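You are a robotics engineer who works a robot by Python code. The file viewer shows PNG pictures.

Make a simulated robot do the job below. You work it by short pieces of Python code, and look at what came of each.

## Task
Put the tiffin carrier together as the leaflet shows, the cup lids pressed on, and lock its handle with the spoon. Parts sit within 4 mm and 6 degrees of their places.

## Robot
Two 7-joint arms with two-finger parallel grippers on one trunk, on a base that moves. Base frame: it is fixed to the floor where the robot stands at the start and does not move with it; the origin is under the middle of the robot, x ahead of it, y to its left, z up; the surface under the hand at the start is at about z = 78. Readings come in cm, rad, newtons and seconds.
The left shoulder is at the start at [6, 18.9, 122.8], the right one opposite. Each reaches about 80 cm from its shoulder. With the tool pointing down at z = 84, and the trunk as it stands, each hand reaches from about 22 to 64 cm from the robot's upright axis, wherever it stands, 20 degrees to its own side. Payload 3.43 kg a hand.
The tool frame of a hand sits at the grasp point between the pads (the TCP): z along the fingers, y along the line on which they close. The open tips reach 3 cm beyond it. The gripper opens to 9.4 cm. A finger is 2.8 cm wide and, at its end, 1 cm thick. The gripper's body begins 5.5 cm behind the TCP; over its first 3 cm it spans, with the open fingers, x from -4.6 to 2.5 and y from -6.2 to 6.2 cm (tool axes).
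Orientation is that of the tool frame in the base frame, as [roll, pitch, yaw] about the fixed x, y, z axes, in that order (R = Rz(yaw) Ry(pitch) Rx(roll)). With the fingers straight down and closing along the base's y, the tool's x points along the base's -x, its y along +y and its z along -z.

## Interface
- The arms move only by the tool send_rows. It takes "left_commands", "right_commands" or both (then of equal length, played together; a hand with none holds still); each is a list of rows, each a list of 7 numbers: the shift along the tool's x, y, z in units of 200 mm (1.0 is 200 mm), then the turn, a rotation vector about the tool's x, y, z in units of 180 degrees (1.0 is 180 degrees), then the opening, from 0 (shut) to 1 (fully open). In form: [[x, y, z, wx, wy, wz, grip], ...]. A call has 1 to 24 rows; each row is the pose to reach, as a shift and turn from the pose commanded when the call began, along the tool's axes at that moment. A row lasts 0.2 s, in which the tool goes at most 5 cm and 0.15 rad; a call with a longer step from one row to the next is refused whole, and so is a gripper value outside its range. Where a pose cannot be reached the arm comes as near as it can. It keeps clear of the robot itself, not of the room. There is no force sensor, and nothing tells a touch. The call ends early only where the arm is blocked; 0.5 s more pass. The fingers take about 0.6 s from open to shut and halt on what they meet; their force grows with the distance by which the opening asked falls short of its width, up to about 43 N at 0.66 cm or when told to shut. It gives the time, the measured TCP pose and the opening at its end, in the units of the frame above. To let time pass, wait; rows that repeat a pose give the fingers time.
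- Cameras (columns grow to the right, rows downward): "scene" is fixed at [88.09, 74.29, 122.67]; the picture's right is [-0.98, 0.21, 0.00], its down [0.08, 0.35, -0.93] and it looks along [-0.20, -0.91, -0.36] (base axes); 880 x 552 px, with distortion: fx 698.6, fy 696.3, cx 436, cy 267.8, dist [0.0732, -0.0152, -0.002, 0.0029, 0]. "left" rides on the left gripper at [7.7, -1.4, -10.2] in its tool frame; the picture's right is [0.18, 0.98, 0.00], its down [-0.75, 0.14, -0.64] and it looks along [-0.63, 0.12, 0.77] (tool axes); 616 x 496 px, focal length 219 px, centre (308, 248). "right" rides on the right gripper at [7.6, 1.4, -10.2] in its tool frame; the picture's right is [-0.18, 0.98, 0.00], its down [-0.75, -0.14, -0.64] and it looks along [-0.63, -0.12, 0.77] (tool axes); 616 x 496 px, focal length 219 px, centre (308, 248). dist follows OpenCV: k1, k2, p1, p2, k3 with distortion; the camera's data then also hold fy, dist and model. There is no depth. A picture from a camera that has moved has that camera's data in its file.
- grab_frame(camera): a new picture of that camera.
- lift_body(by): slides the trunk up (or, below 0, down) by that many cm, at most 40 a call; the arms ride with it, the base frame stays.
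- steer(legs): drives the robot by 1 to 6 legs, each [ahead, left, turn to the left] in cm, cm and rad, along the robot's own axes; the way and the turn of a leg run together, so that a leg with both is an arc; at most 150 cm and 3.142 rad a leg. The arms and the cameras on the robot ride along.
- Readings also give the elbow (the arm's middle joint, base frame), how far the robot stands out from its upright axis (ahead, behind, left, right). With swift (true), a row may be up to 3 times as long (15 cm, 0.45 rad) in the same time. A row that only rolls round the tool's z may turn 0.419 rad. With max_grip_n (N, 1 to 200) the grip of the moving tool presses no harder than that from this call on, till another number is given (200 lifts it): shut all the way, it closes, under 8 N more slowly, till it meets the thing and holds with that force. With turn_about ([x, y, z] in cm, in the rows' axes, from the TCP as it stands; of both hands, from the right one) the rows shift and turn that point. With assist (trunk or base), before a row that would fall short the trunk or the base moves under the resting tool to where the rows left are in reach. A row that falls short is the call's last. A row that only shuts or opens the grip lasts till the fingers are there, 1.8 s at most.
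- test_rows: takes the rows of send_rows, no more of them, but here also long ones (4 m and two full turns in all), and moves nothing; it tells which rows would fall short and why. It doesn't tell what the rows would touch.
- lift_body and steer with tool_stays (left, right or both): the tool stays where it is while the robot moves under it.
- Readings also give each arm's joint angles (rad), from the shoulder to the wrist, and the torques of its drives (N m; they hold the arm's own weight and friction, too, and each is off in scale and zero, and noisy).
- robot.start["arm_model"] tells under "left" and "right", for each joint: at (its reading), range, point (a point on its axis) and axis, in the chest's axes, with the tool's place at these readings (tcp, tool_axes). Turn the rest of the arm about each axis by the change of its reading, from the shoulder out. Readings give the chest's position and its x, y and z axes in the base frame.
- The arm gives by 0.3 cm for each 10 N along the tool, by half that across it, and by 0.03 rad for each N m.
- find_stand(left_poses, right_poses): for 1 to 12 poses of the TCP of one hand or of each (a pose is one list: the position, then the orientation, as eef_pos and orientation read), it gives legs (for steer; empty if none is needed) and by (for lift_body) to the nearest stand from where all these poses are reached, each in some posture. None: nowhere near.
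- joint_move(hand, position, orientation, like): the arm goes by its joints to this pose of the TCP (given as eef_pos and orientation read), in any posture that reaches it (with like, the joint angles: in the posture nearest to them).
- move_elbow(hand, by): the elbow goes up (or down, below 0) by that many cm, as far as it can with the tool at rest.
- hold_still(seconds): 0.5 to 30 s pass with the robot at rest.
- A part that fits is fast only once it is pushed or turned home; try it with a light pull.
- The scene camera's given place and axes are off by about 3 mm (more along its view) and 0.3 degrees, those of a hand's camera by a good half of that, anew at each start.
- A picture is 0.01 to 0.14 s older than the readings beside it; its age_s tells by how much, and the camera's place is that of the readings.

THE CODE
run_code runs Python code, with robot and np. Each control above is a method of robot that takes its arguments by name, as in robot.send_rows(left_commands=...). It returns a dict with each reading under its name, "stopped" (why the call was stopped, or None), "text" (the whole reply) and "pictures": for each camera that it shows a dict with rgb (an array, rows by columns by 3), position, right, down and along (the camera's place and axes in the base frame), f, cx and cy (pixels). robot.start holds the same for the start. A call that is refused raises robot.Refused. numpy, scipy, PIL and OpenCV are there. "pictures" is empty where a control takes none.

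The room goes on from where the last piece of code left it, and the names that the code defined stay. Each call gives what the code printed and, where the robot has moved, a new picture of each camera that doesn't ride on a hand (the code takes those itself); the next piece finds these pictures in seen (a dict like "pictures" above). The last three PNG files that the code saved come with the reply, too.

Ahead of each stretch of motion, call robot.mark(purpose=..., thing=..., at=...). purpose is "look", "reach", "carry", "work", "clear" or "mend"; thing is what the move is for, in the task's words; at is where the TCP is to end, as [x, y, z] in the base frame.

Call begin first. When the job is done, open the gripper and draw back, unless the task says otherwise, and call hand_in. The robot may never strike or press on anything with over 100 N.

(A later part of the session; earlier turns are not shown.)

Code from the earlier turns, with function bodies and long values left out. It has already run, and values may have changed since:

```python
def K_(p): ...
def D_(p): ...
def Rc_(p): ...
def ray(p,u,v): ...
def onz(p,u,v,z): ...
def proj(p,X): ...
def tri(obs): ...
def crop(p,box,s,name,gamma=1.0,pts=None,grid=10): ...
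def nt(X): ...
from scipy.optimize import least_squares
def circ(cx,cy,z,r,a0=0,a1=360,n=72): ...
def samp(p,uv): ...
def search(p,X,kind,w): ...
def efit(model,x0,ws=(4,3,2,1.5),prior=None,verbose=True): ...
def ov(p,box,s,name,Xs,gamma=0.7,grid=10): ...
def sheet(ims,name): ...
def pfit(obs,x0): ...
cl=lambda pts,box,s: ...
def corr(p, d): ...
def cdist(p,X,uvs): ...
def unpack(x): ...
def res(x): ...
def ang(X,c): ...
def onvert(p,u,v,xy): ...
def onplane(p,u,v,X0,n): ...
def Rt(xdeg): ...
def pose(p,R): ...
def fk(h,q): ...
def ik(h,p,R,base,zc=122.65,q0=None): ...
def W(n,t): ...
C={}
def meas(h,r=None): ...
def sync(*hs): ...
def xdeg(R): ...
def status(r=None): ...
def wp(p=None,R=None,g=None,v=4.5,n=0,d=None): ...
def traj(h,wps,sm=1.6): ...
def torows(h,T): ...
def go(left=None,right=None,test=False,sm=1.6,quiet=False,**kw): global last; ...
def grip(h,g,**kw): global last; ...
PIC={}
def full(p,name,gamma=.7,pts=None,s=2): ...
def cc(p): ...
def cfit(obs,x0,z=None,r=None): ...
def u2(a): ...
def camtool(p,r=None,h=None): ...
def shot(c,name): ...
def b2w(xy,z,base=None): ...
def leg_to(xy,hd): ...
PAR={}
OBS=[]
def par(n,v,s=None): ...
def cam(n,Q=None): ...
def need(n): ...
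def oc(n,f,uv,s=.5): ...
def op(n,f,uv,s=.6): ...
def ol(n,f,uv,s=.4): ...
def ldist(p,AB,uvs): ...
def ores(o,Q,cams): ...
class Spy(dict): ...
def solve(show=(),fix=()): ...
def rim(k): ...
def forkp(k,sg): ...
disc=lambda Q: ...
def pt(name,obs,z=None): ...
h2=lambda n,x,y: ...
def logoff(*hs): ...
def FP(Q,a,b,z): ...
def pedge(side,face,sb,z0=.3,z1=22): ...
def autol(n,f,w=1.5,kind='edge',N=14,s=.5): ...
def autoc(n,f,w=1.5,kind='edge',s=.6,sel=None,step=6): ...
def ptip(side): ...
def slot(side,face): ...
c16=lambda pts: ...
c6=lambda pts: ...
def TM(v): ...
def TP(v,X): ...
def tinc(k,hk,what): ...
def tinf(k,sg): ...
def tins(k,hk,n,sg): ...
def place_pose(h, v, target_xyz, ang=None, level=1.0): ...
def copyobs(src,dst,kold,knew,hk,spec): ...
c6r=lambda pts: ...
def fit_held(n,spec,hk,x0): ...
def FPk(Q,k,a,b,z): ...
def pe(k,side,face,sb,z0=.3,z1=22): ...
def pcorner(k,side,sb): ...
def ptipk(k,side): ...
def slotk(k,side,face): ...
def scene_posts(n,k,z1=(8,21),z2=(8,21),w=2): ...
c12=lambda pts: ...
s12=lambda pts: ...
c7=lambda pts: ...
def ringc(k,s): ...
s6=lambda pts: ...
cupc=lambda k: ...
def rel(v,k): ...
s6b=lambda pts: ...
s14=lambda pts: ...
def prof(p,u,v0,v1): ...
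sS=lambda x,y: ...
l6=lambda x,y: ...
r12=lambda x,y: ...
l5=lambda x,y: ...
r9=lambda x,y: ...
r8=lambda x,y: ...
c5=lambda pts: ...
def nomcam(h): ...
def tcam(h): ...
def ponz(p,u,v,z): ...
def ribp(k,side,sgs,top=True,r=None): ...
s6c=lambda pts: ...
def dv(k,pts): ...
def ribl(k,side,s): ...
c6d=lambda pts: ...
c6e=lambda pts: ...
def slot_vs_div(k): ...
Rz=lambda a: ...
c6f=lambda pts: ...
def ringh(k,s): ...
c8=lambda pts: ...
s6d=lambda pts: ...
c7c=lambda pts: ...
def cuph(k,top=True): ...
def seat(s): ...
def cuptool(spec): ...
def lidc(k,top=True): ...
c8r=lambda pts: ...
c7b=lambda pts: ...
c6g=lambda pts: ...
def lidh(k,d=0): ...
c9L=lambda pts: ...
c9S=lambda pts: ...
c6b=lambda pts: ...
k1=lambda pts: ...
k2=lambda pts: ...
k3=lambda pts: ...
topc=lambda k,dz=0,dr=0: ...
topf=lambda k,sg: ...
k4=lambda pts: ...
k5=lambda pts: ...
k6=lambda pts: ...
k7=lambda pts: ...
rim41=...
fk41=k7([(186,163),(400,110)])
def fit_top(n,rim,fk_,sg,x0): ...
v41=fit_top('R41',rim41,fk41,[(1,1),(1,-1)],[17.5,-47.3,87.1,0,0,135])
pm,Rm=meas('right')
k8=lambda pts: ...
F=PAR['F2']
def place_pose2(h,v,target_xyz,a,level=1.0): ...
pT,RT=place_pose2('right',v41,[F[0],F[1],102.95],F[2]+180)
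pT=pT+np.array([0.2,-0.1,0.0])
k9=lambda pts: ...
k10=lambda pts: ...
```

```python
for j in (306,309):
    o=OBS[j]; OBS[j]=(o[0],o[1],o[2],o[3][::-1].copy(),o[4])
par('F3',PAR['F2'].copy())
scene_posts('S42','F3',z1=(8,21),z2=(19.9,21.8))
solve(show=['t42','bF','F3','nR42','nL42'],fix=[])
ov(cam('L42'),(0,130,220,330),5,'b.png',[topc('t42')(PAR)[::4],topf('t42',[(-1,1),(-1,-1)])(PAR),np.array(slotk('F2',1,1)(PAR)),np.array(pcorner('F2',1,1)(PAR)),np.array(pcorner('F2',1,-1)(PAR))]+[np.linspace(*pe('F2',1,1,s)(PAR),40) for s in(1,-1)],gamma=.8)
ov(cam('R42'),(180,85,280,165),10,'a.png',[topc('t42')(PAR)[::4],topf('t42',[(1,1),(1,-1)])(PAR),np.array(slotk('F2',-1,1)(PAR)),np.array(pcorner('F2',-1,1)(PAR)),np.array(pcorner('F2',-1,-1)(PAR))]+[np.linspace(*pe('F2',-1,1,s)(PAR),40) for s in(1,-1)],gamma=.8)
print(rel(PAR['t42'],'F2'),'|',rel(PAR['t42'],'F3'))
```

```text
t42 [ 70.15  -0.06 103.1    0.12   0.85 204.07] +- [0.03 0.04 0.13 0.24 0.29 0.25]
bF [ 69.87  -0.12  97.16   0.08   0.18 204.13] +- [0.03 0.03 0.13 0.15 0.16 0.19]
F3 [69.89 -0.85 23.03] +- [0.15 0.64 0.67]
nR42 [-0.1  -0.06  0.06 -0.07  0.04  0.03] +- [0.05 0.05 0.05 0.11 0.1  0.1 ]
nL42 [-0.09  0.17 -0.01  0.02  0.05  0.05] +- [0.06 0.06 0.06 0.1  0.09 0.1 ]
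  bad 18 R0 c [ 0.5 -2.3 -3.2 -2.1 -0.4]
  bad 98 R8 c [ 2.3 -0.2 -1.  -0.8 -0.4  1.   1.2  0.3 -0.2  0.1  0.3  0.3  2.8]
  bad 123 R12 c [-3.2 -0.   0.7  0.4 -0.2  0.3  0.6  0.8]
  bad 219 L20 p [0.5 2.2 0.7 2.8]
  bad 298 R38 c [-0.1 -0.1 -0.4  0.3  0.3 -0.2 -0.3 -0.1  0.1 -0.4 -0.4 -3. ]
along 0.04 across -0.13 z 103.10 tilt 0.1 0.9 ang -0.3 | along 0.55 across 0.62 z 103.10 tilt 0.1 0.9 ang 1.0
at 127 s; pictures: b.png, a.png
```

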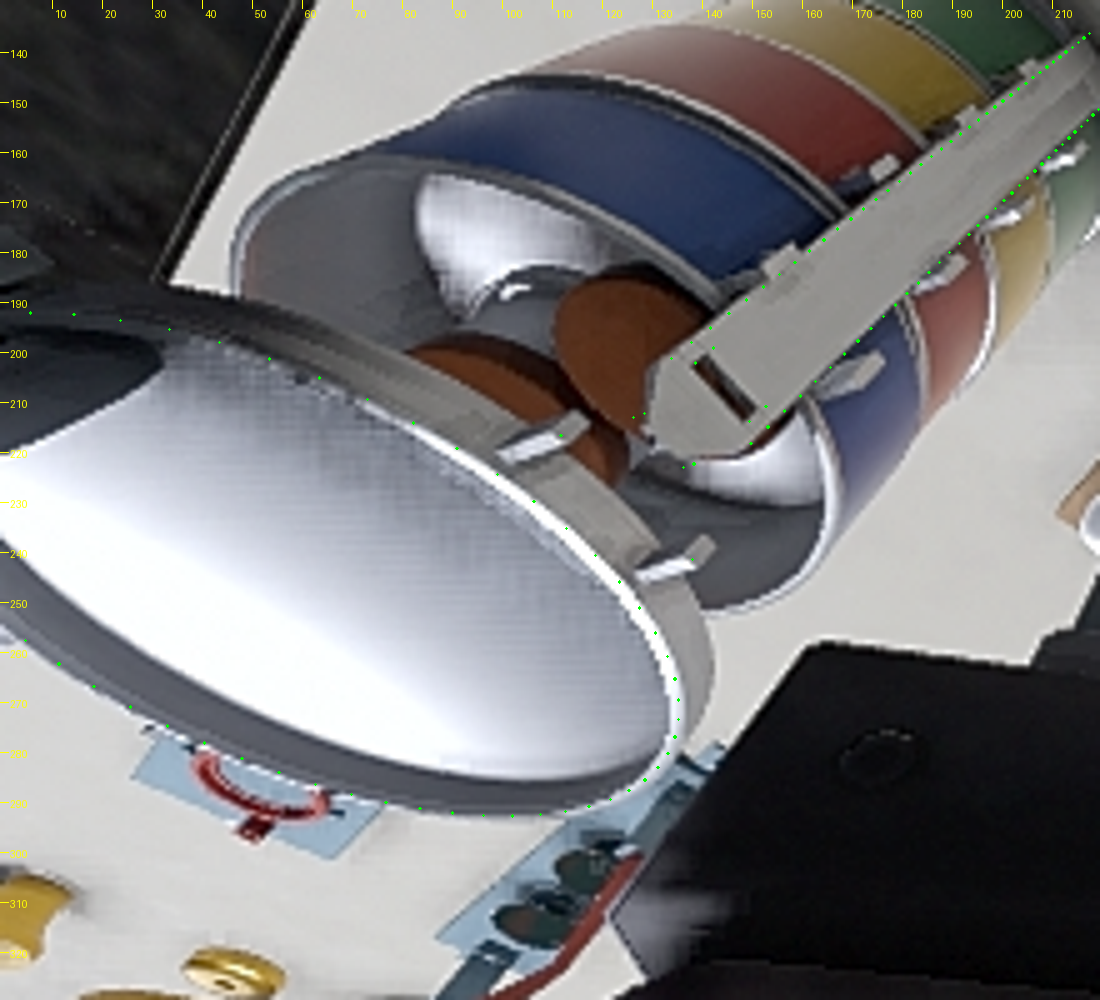

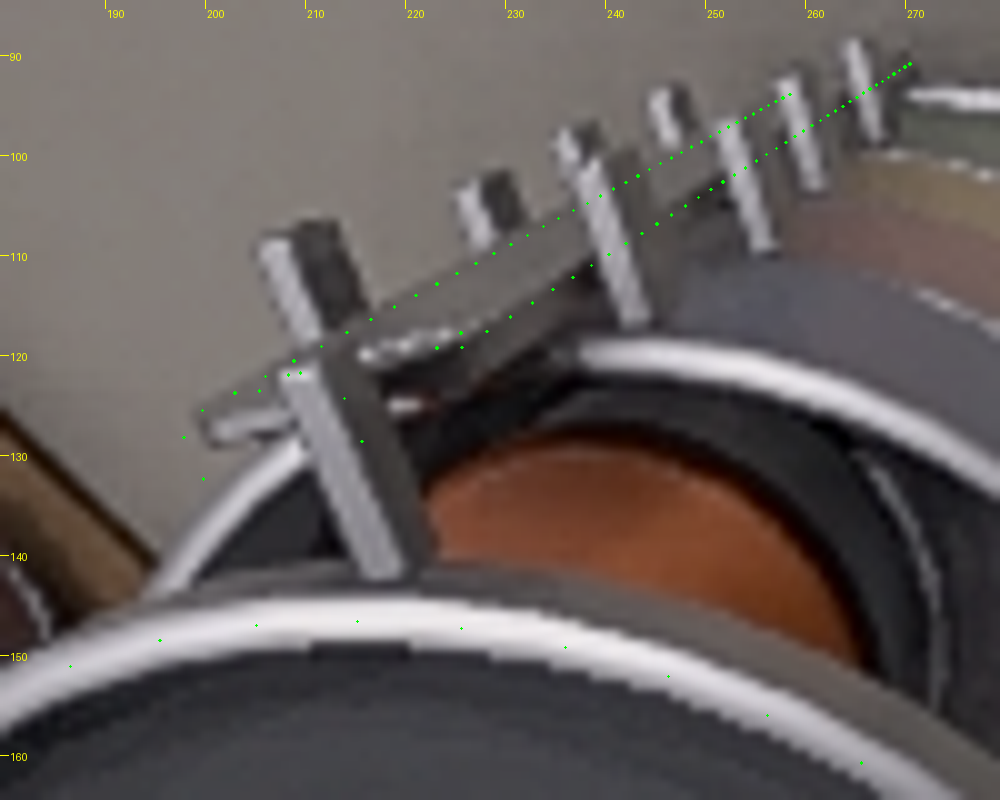

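```python
OBS[:]=[o for o in OBS if not (o[0]=='S42' and o[1]=='l')]; del PAR['F3']
F=PAR['F2']; b=PAR['bF']; v=PAR['t42']
p1,R1=place_pose2('right',v,[F[0]-0.03,F[1]-0.03,102.6],F[2]+180,level=.7)
p2,_=place_pose2('right',v,[F[0]-0.05,F[1]-0.04,100.3],F[2]+180,level=.7)
p3,_=place_pose2('right',v,[b[0]+.04,b[1]+.03,98.9],F[2]+180,level=.7)
p4,_=place_pose2('right',v,[b[0]+.04,b[1]+.03,98.25],F[2]+180,level=.7)
print(p1,p2,p3,p4)
robot.mark(purpose='carry',thing='top lid',at=[float(x) for x in p4])
go(right=[wp(p1,R1,v=.6),wp(p2,R1,v=.9),wp(p3,R1,v=.8),wp(p4,R1,v=.4)],sm=0.5)
shot('right','R43');shot('left','L43');shot('scene','S43')
crop(PIC['R43'],(130,100,340,310),5,'a.png',gamma=.7,grid=20)
crop(PIC['L43'],(0,130,220,330),5,'b.png',gamma=0.8)
crop(PIC['S43'],(385,180,515,290),8,'c.png',gamma=0.6)
```

```text
[ 68.09   4.71 104.78] [ 68.07   4.7  102.48] [ 67.97   4.61 101.08] [ 67.97   4.61 100.43]
t 128.8 stopped None base [36.64, 22.81, -0.803] chest z 120.94
  left [ 88.93   5.88 106.02] x@85.1 z [-0.  0. -1.] gap 4.54 meas-cmd [-0.07 -0.12  0.02] [0.12 0.08 0.08] q [0.183, 0.4, 0.517, 1.408, -0.002, 0.819, -1.03]
  right [ 67.91   4.52 100.64] x@203.9 z [-0. -0. -1.] gap 0.35 meas-cmd [-0.06 -0.09  0.21] [ 0.05 -0.02  0.08] q [-0.799, 0.532, 0.396, 1.611, -0.002, 0.602, -0.421]
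at 129 s; pictures: scene, a.png, b.png, c.png
```

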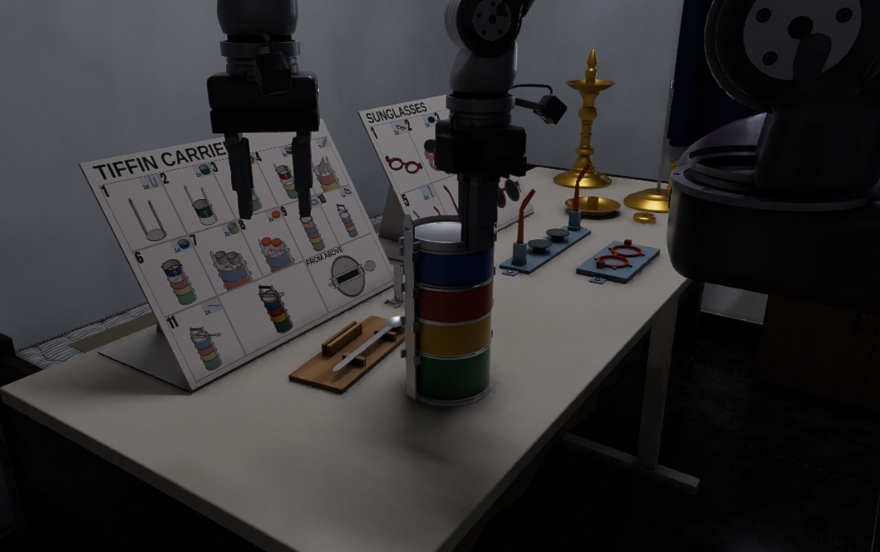

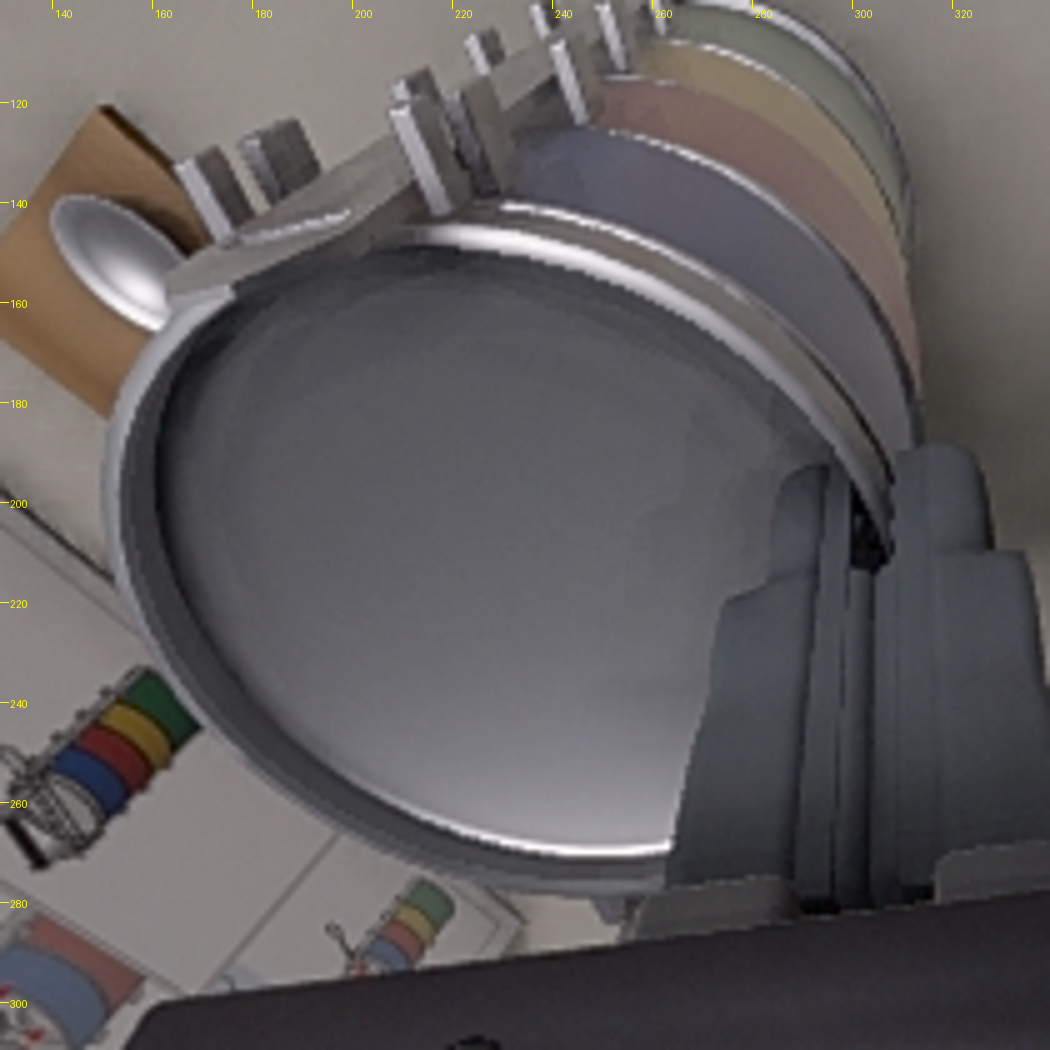

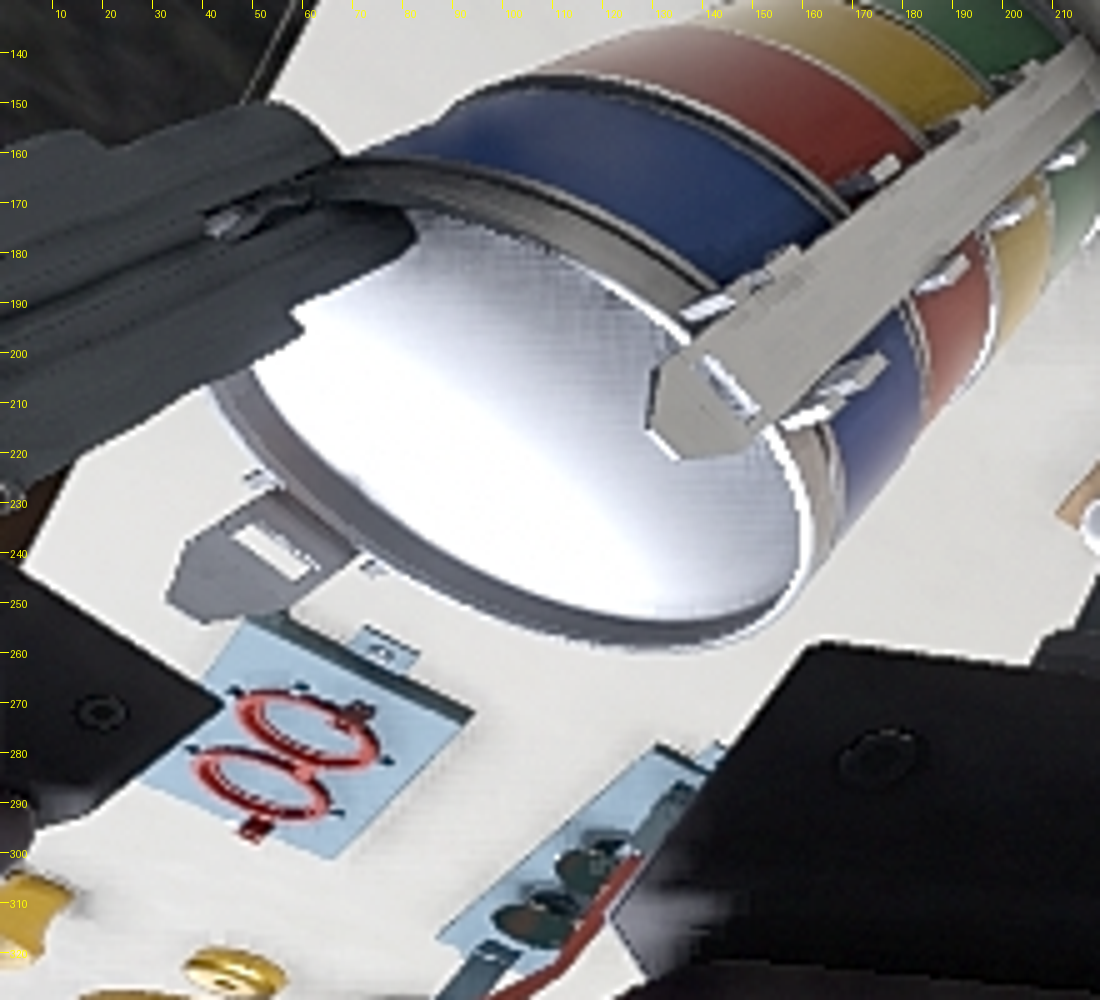

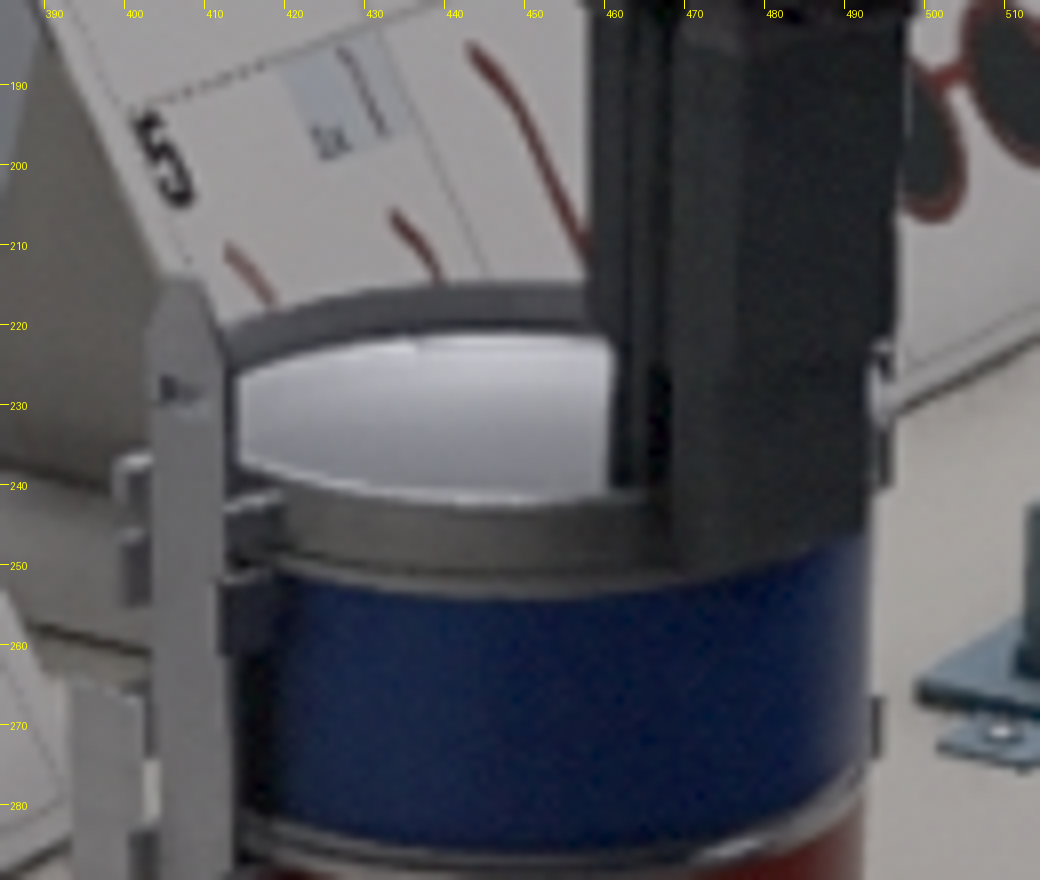

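```python
for n in PIC:
    p=cam(n); uv=proj(p,[[68.5,-28,81]])[0]; d=np.linalg.norm(p['position']-[68.5,-28,81]); ok=(np.array([68.5,-28,81])-p['position'])@p['along']>0
    if ok and n[0]!='S' and 0<uv[0]<616 and 0<uv[1]<300: print(n,np.round(p['position'],0),uv.round(0),round(d))
crop(PIC['L3'],(385,85,510,205),9,'a.png',gamma=1.1)
crop(PIC['S'],(370,235,460,320),12,'c.png',gamma=0.6)
```

```text
R1 [ 24. -73. 109.] [573. 291.] 69
L1 [ 31.  -8. 118.] [191. 257.] 56
L2 [ 31. -35. 110.] [602. 144.] 48
L3 [ 56. -14. 110.] [447. 149.] 35
L0 [ 38.  16. 118.] [ 50. 210.] 65
R0 [ 32. -49. 109.] [452. 281.] 50
L4 [ 56. -13.  94.] [553. 228.] 23
L5 [ 74.   8. 119.] [434. 226.] 53
L6 [ 73.   9. 114.] [437. 251.] 50
R8 [ 60.   2. 117.] [50. 55.] 47
L15 [ 66.   6. 109.] [218. 275.] 45
L16 [ 66.   6. 108.] [211. 279.] 43
L17 [ 66.   6. 107.] [208. 284.] 43
L18 [ 66.   6. 104.] [201. 293.] 41
R30 [ 64.  -1. 110.] [23. 39.] 39
L30 [ 88.  13. 116.] [207. 279.] 58
R31 [ 64.  -1. 109.] [ 6. 35.] 39
L31 [ 88.  13. 116.] [208. 280.] 58
R32 [ 64.  -1. 109.] [20. 39.] 39
L32 [ 88.  13. 116.] [207. 280.] 58
R33 [ 64.  -1. 109.] [ 7. 36.] 39
L34 [ 88.  13. 116.] [207. 280.] 58
R35 [ 61.  -3. 110.] [54. 79.] 39
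L35 [ 88.  13. 116.] [207. 280.] 58
R36 [ 61.  -3. 109.] [44. 79.] 38
L36 [ 88.  13. 116.] [208. 279.] 58
R37 [ 61.  -3. 109.] [49. 78.] 39
L37 [ 89.  13. 116.] [207. 279.] 58
R38 [ 61.  -3. 116.] [97. 75.] 44
L38 [ 89.  13. 116.] [207. 279.] 58
L39 [ 88.  13. 116.] [207. 279.] 58
R42 [ 61.   3. 115.] [47. 73.] 47
L42 [ 88.  13. 116.] [207. 279.] 58
R43 [ 61.   3. 111.] [ 6. 72.] 43
L43 [ 89.  13. 116.] [207. 280.] 58
at 129 s; pictures: a.png, c.png
```

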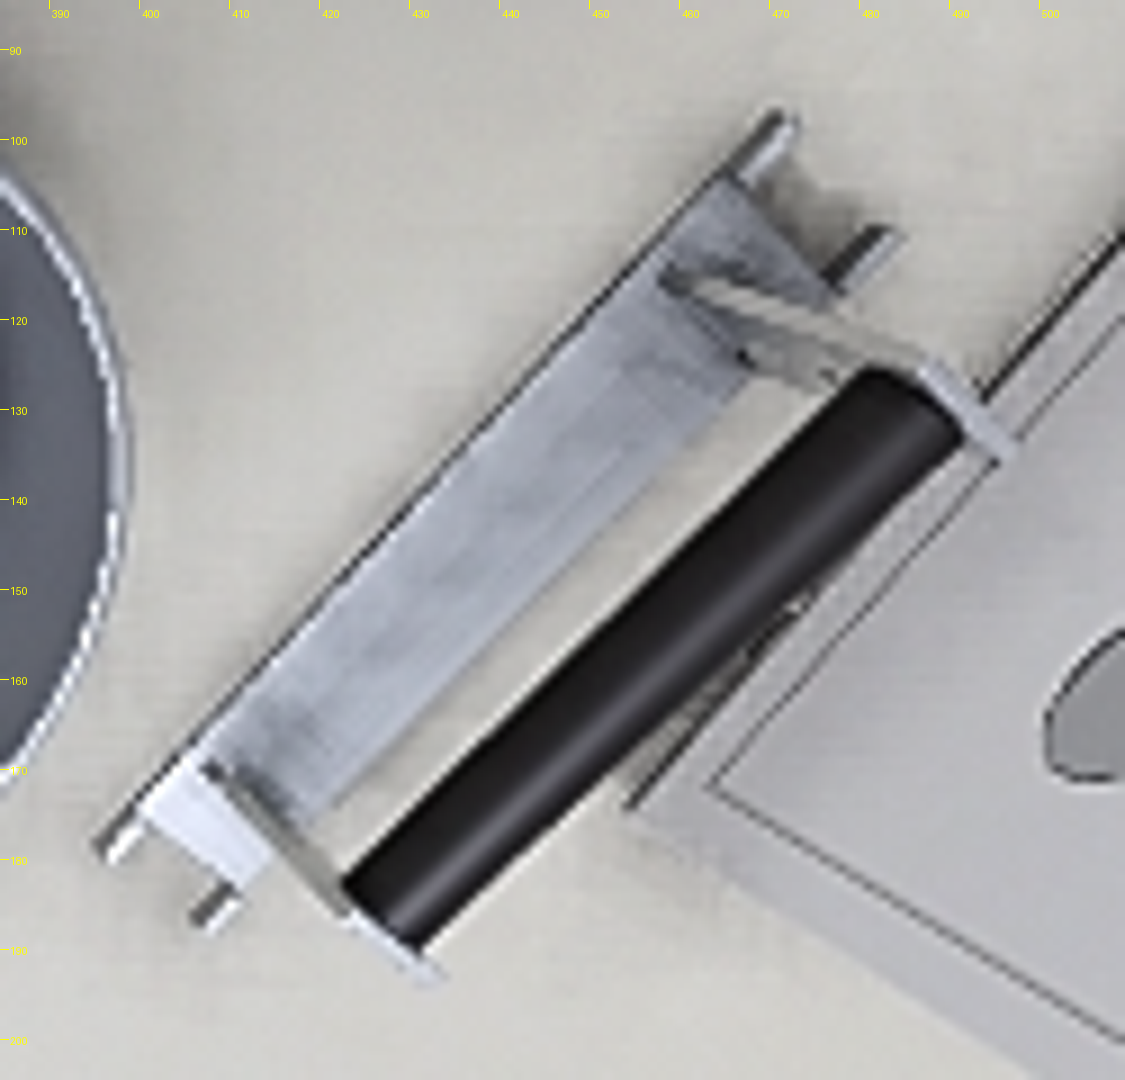

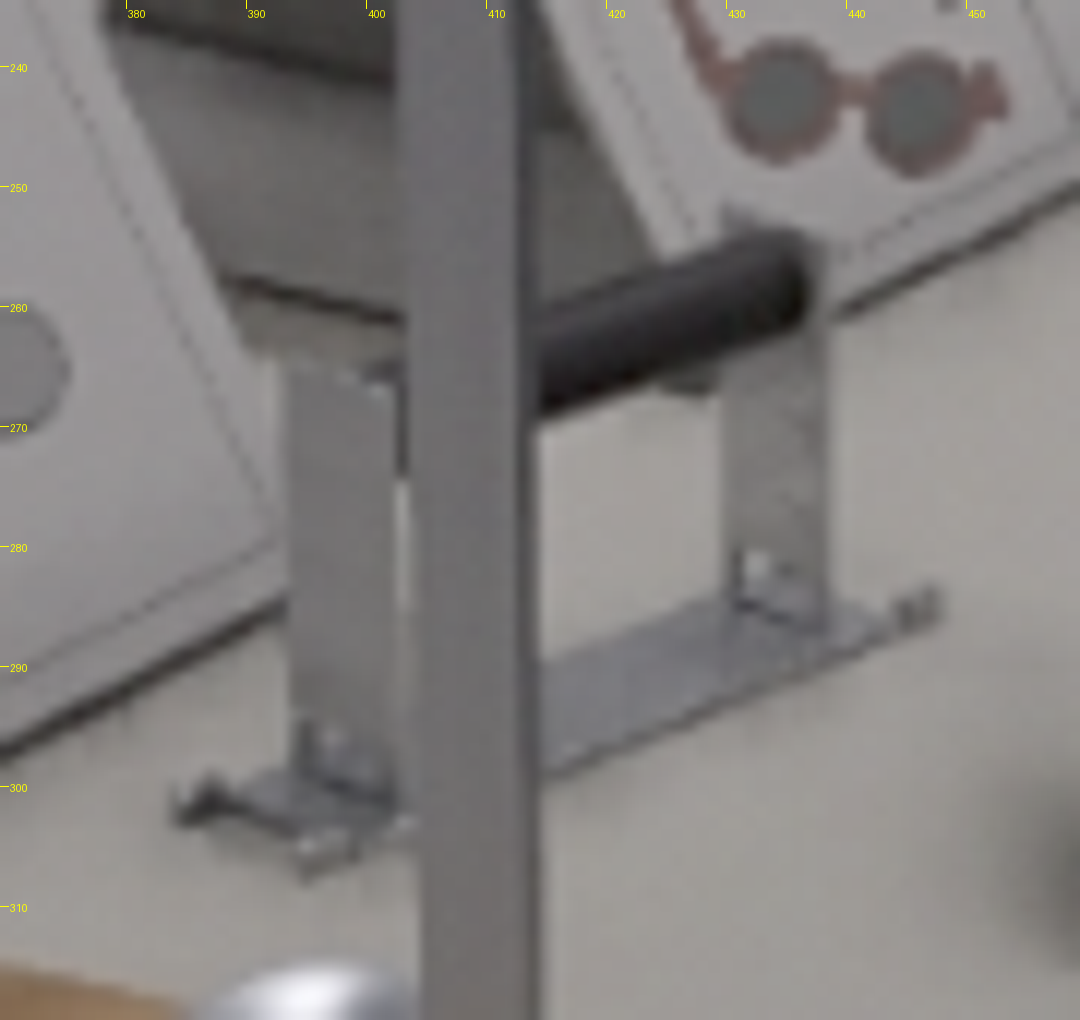

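```python
crop(PIC['L4'],(450,130,616,330),5,'a.png',gamma=1.0)
crop(PIC['R36'],(0,20,130,140),8,'b.png',gamma=0.7)
crop(PIC['R38'],(50,25,160,125),9,'c.png',gamma=0.7)
```

```text
at 129 s; pictures: a.png, b.png, c.png
```

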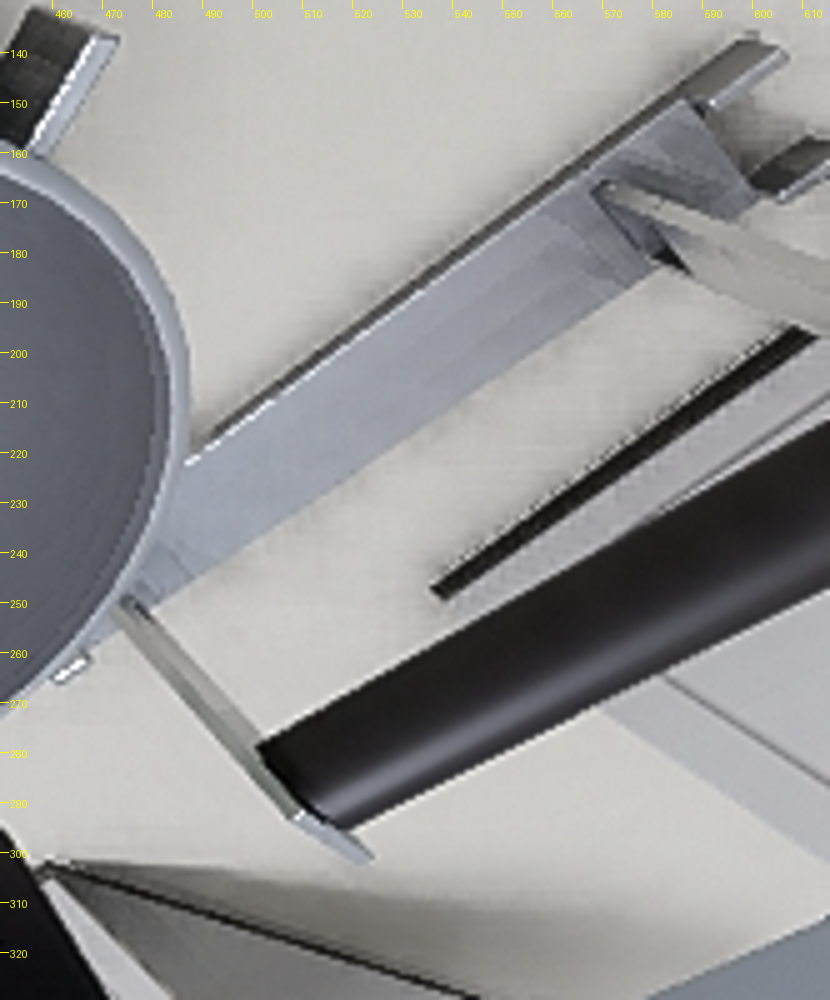

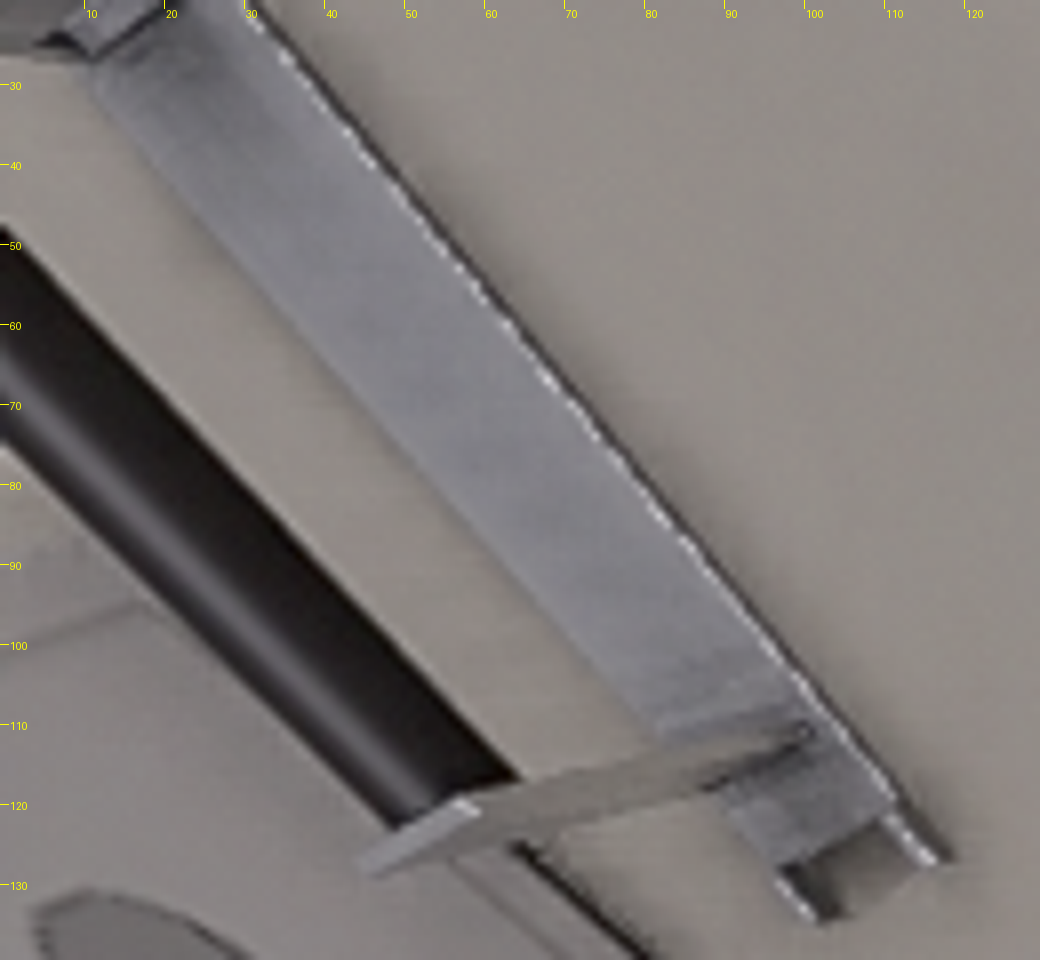

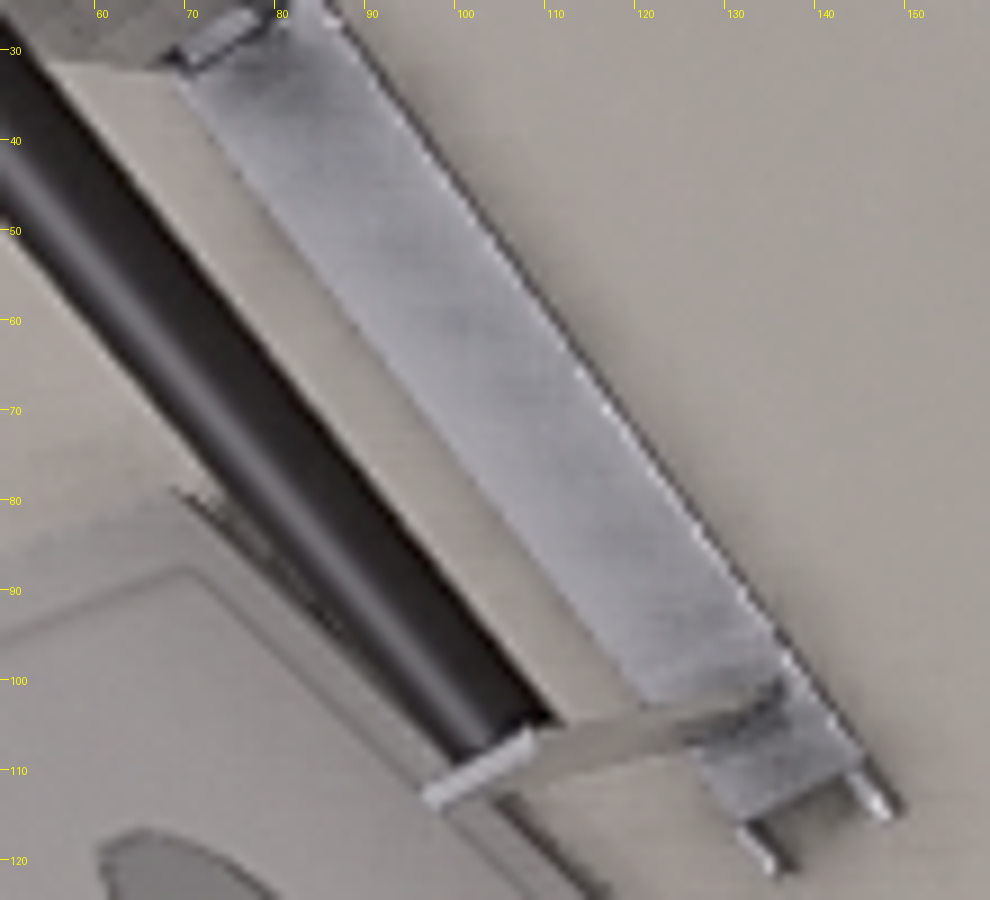

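```python
par('hd',[68.5,-28,77.9,0,0,30],[50,50,.15,.01,.01,100])
# Lf, fork y, fork top z, Lu, Wu, Hu, bar r, bar z
par('hdim',[6.1,1.2,.5,4.0,.87,6.0,.65,5.35],[1,.3,.5,1,.3,3,.5,3])
hf=lambda k,sg:(lambda Q:TP(Q[k],[[a*Q['hdim'][0],b*Q['hdim'][1],Q['hdim'][2]] for a,b in sg]))
hu=lambda k,sg:(lambda Q:TP(Q[k],[[a*Q['hdim'][3],b*Q['hdim'][4],Q['hdim'][5]] for a,b in sg]))
def hbar(k,n,s):
    def f(Q):
        d=Q['hdim']; A,B=TP(Q[k],[[-d[3],0,d[7]],[d[3],0,d[7]]]); c=np.array(PIC[n]['position']); ax=(B-A)/np.linalg.norm(B-A)
        w=c-A; w-=ax*(w@ax); D=np.linalg.norm(w); w/=D; m=np.cross(ax,w); m=m*np.sign(m[2]) if abs(m[2])>1e-3 else m
        o=d[6]*(w*d[6]/D+s*m*np.sqrt(1-(d[6]/D)**2)); return [A+o,B+o]
    return f   # s=+1: upper/far silhouette, -1: lower/near
a3=lambda p:cl(p,(385,85),9); a36=lambda p:cl(p,(0,20),8); a38=lambda p:cl(p,(50,25),9); aS=lambda p:cl(p,(370,235),12); a4=lambda p:cl(p,(450,130),5)
op('L3',hf('hd',[(1,1),(1,-1),(-1,1),(-1,-1)]),a3([(790,122),(898,236),(112,858),(212,928)]),.6)
op('L3',hu('hd',[(1,1),(1,-1),(-1,1),(-1,-1)]),a3([(922,362),(1012,454),(350,913),(438,982)]),.6)
ol('L3',hbar('hd','L3',-1),a3([(342,882),(862,368)]));ol('L3',hbar('hd','L3',1),a3([(418,952),(965,435)]))
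op('R36',hf('hd',[(1,1),(1,-1)]),a36([(933,862),(812,918)]),.8); op('R36',hu('hd',[(1,1),(1,-1)]),a36([(474,802),(363,869)]),.8)
ol('R36',hbar('hd','R36',-1),a36([(0,225),(520,780)]),.6);ol('R36',hbar('hd','R36',1),a36([(0,440),(392,828)]),.6)
op('R38',hf('hd',[(1,1),(1,-1)]),a38([(887,815),(776,872)]),.8); op('R38',hu('hd',[(1,1),(1,-1)]),a38([(535,735),(426,801)]),.8)
ol('R38',hbar('hd','R38',-1),a38([(10,18),(558,718)]),.6);ol('R38',hbar('hd','R38',1),a38([(0,215),(462,765)]),.6)
op('S',hu('hd',[(1,-1),(1,1),(-1,-1),(-1,1)]),aS([(288,362),(396,385),(725,207),(824,243)]),.7); op('S',hf('hd',[(1,-1),(1,1),(-1,1)]),aS([(182,790),(305,845),(933,592)]),.8)
ol('S',hbar('hd','S',1),aS([(540,310),(760,233)]));ol('S',hbar('hd','S',-1),aS([(545,420),(790,325)]))
op('L4',hf('hd',[(1,1)]),a4([(782,57)]),1.);op('L4',hu('hd',[(-1,1),(-1,-1)]),a4([(297,818),(368,857)]),.8)
ol('L4',hbar('hd','L4',-1),a4([(257,747),(830,420)]),.8);ol('L4',hbar('hd','L4',1),a4([(345,832),(830,587)]),.8)
solve(show=['hd','hdim','zt'])
print(nt(PAR['hd'][:2]) if True else '')
```

```text
hd [ 68.28 -28.72  77.89   0.    -0.    34.1 ] +- [0.04 0.07 0.14 0.01 0.01 0.23]
hdim [6.07 1.22 0.38 4.12 0.98 6.01 0.74 5.17] +- [0.03 0.04 0.19 0.02 0.03 0.19 0.01 0.19]
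zt [77.87] +- [0.13]
  bad 18 R0 c [ 0.5 -2.4 -3.2 -2.1 -0.4]
  bad 98 R8 c [ 2.3 -0.2 -1.  -0.8 -0.4  1.   1.2  0.2 -0.2  0.1  0.3  0.3  2.8]
  bad 123 R12 c [-3.2 -0.   0.7  0.4 -0.2  0.3  0.6  0.7]
  bad 219 L20 p [0.5 2.2 0.6 2.8]
  bad 298 R38 c [-0.1  0.  -0.3  0.4  0.3 -0.1 -0.3 -0.   0.1 -0.4 -0.4 -3. ]
[68.1  29.14]
at 129 s; pictures: none, as the robot has not moved
```

```python
p0,R0=C['right']
robot.mark(purpose='clear',thing='top lid',at=[float(p0[0]),float(p0[1]),106.0])
grip('right',1.8)
go(right=[wp(p0+[0,0,1.6],R0,v=1.2),wp(p0+[0,0,5.4],R0,v=3)],sm=0.5,quiet=True)
shot('right','R44');shot('left','L44');shot('scene','S44')
hd=PAR['hd']; gH=np.array([hd[0],hd[1],hd[2]+PAR['hdim'][7]+1.4]); RH=Rt(hd[5]+180)
robot.mark(purpose='reach',thing='handle',at=[float(x) for x in gH])
go(right=[wp([67.8,-10,106.3],Rt(208),g=3.2),wp([68.0,-24,101],RH,g=3.6),wp(gH+[0.1,0,9],RH),wp(gH+[0.1,0,4.5],RH,v=2.5)])
shot('right','R45');shot('left','L45');shot('scene','S45')
allh=lambda k,n:[hf(k,[(1,1),(1,-1),(-1,1),(-1,-1)])(PAR),hu(k,[(1,1),(1,-1),(-1,1),(-1,-1)])(PAR)]+[np.linspace(*hbar(k,n,s)(PAR),20) for s in(1,-1)]
ov(cam('R45'),(200,60,420,300),4.5,'a.png',allh('hd','R45'),gamma=.7,grid=20)
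crop(PIC['L45'],(20,130,240,330),5,'b.png',gamma=0.8)
crop(PIC['S45'],(385,180,515,290),8,'c.png',gamma=0.6)
```

```text
right gap 1.87 None
t 133.4 stopped None base [36.64, 22.8, -0.803] chest z 120.98
  left [ 88.92   5.82 106.02] x@85.1 z [-0.  0. -1.] gap 4.54 meas-cmd [-0.08 -0.18  0.02] [0.12 0.08 0.08] q [0.185, 0.394, 0.517, 1.412, -0.002, 0.817, -1.031]
  right [ 68.28 -28.85  89.08] x@214.1 z [ 0. -0. -1.] gap 3.57 meas-cmd [-0.1  -0.13  0.12] [-0.12 -0.08  0.03] q [-0.126, 1.218, 0.195, 0.904, -0.002, 0.819, -1.276]
at 133 s; pictures: scene, a.png, b.png, c.png
```

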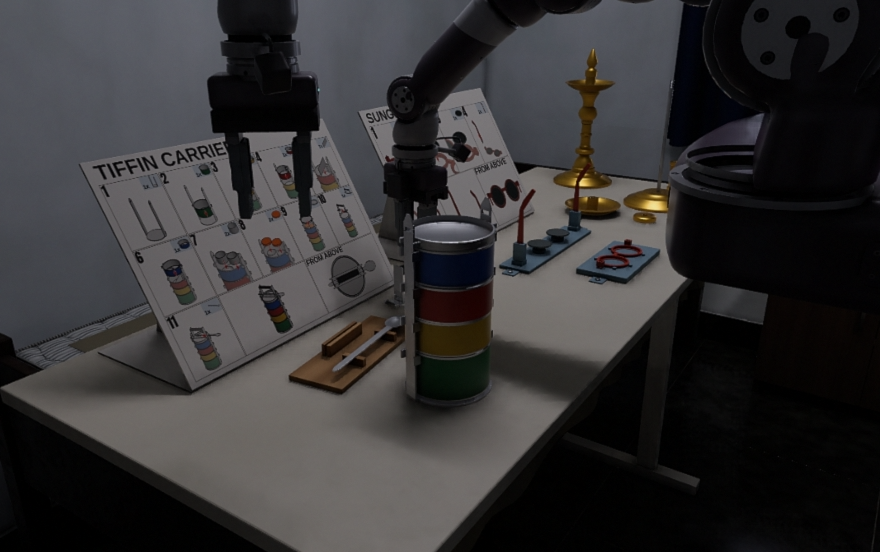

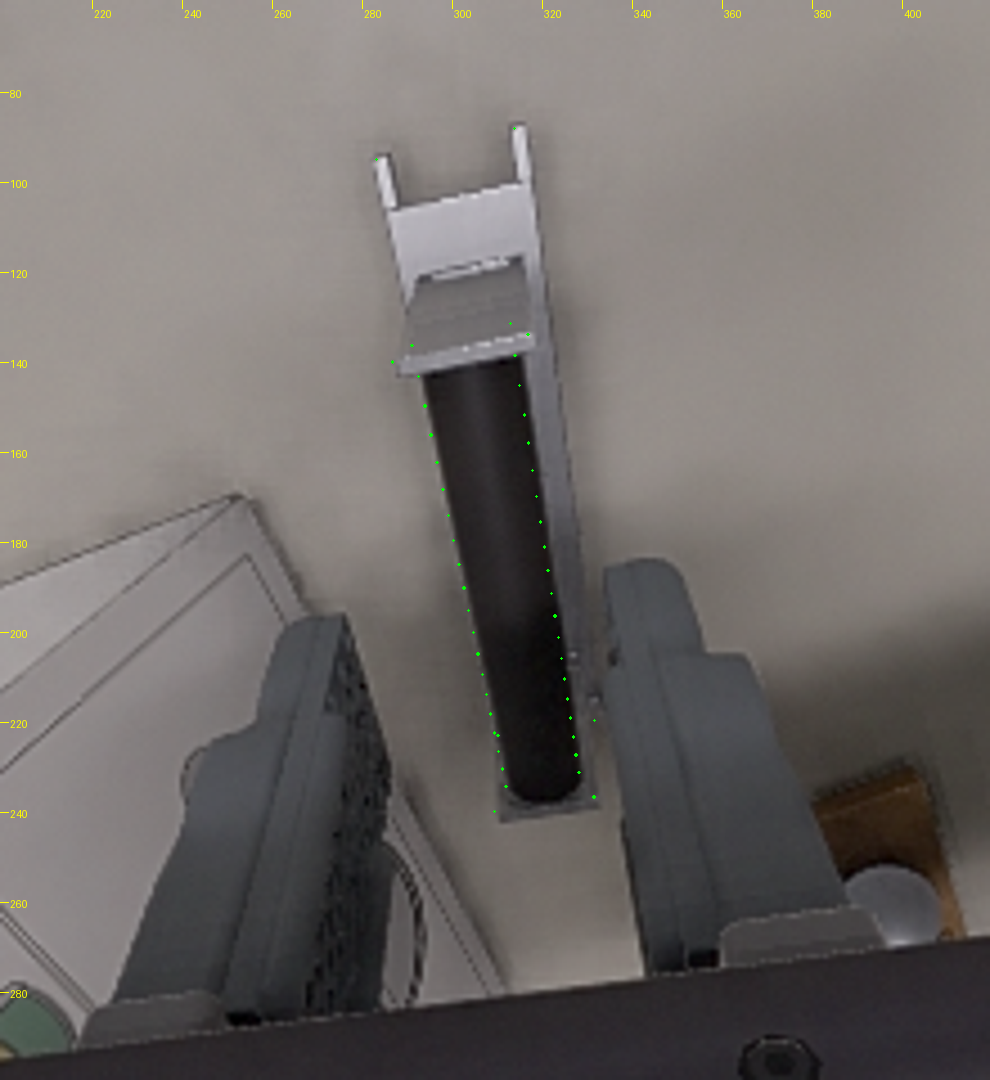

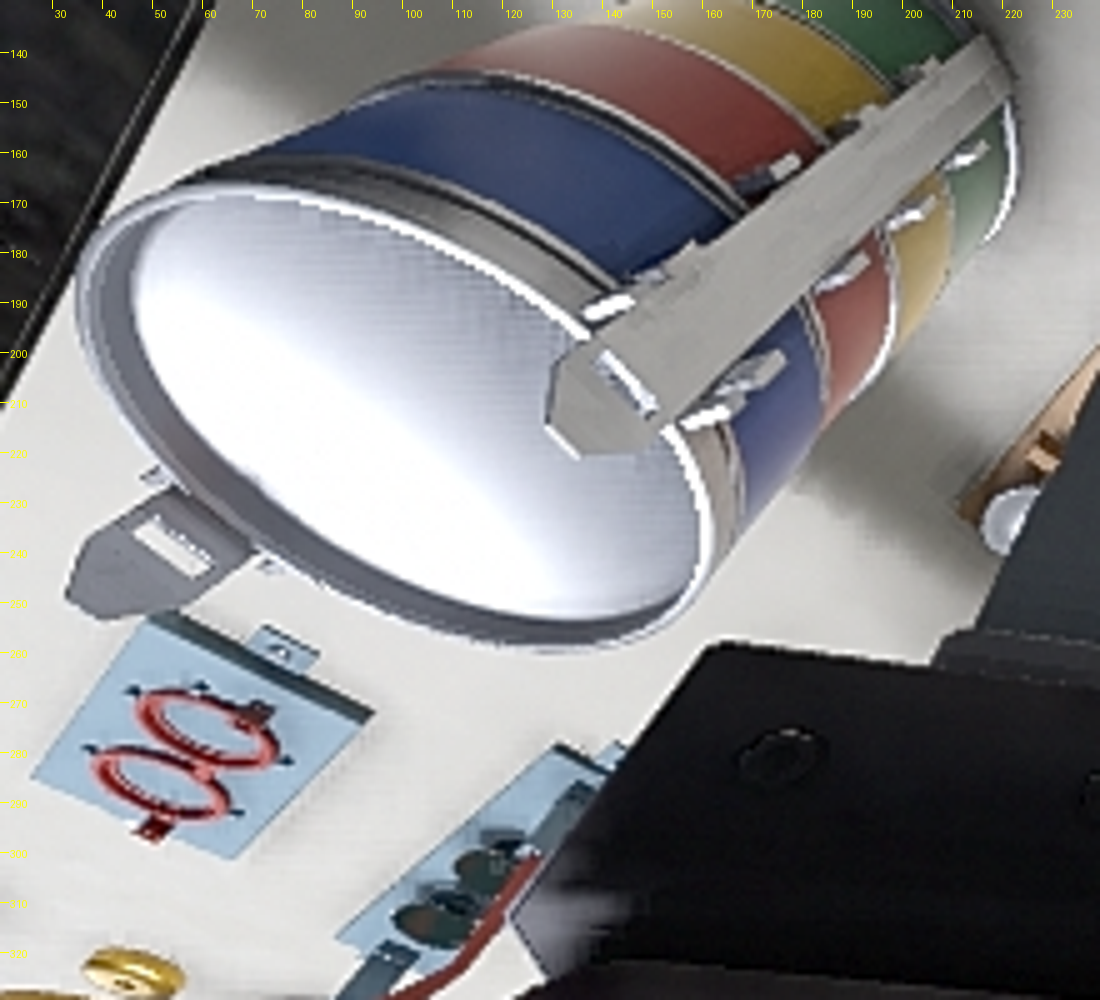

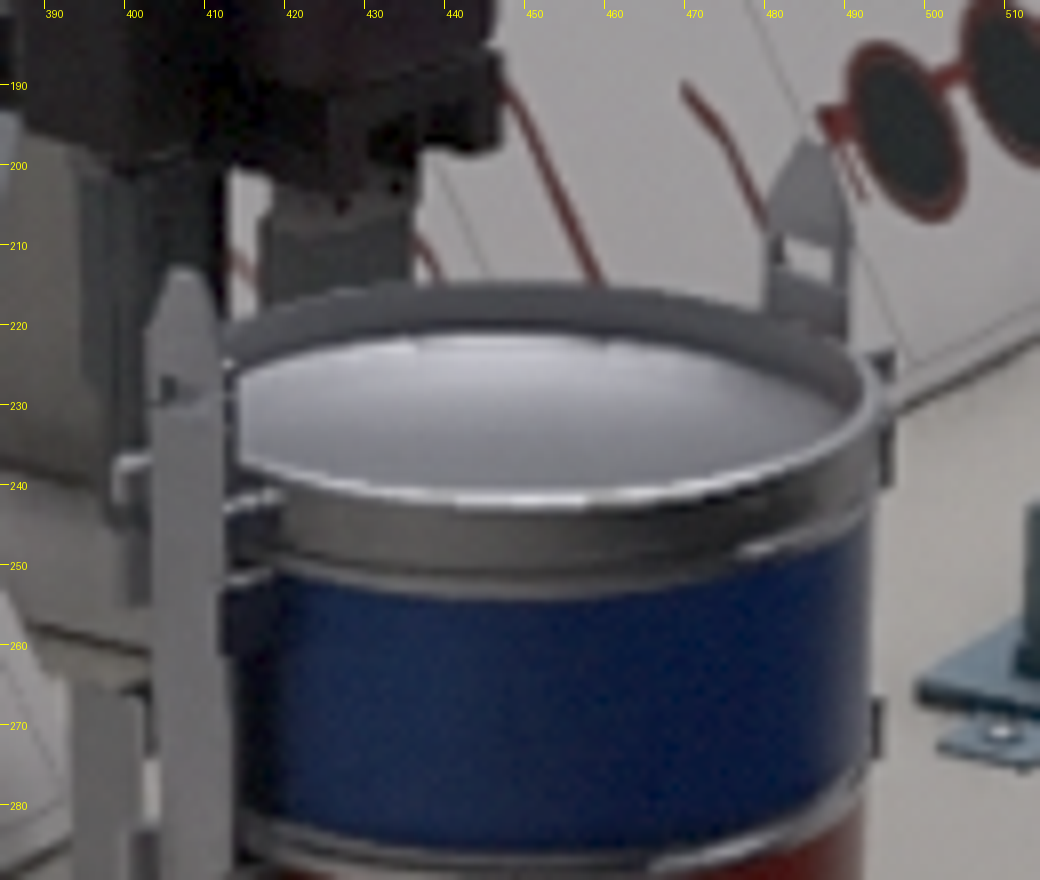

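```python
a45=lambda p:cl(p,(200,60),4.5)
op('R45',hf('hd',[(-1,-1),(-1,1)]),a45([(382,157),(519,127)]),.5)
op('R45',hu('hd',[(-1,-1),(-1,1),(1,-1),(1,1)]),a45([(398,366),(534,339),(501,817),(599,803)]),.5)
o_=lambda n,k,uv:[np.abs(ores((n,'l',hbar(k,n,s),np.array(uv),.4),PAR,{n:cam(n)})).mean() for s in(1,-1)]
for uv in (a45([(423,378),(465,582),(508,780)]),a45([(522,358),(552,570),(582,775)])):
    e=o_('R45','hd',uv); s=(1,-1)[int(np.argmin(e))]; ol('R45',hbar('hd','R45',s),uv,.4)
solve(show=['hd','hdim','nR45'])
pm,Rm=meas('right'); hd=PAR['hd']; bar=np.array([hd[0],hd[1],hd[2]+PAR['hdim'][7]])
print('bar in tool',Rm.T@(bar-pm),'n',PAR['nR45'])
# in-hand estimate straight from the picture (camera fixed to the tool)
pc=cam('R45'); print(np.round(pc['position'],2))
```

```text
hd [ 68.27 -28.69  77.89  -0.     0.    34.04] +- [0.04 0.06 0.14 0.01 0.01 0.16]
hdim [6.09 1.2  0.4  4.12 0.97 6.05 0.74 5.21] +- [0.03 0.02 0.19 0.02 0.02 0.19 0.01 0.19]
nR45 [-0.04 -0.08  0.08  0.01  0.02  0.02] +- [0.06 0.05 0.07 0.09 0.09 0.09]
  bad 18 R0 c [ 0.5 -2.4 -3.2 -2.1 -0.5]
  bad 98 R8 c [ 2.3 -0.2 -1.  -0.8 -0.4  1.   1.2  0.3 -0.2  0.1  0.3  0.3  2.8]
  bad 123 R12 c [-3.2  0.   0.7  0.4 -0.2  0.3  0.6  0.7]
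  bad 219 L20 p [0.5 2.2 0.6 2.8]
  bad 298 R38 c [-0.1  0.  -0.3  0.4  0.3 -0.1 -0.2 -0.   0.1 -0.4 -0.4 -3. ]
bar in tool [-0.08  0.16  5.98] n [-0.04 -0.08  0.08  0.01  0.02  0.02]
[ 61.45 -32.11  99.01]
at 133 s; pictures: none, as the robot has not moved
```

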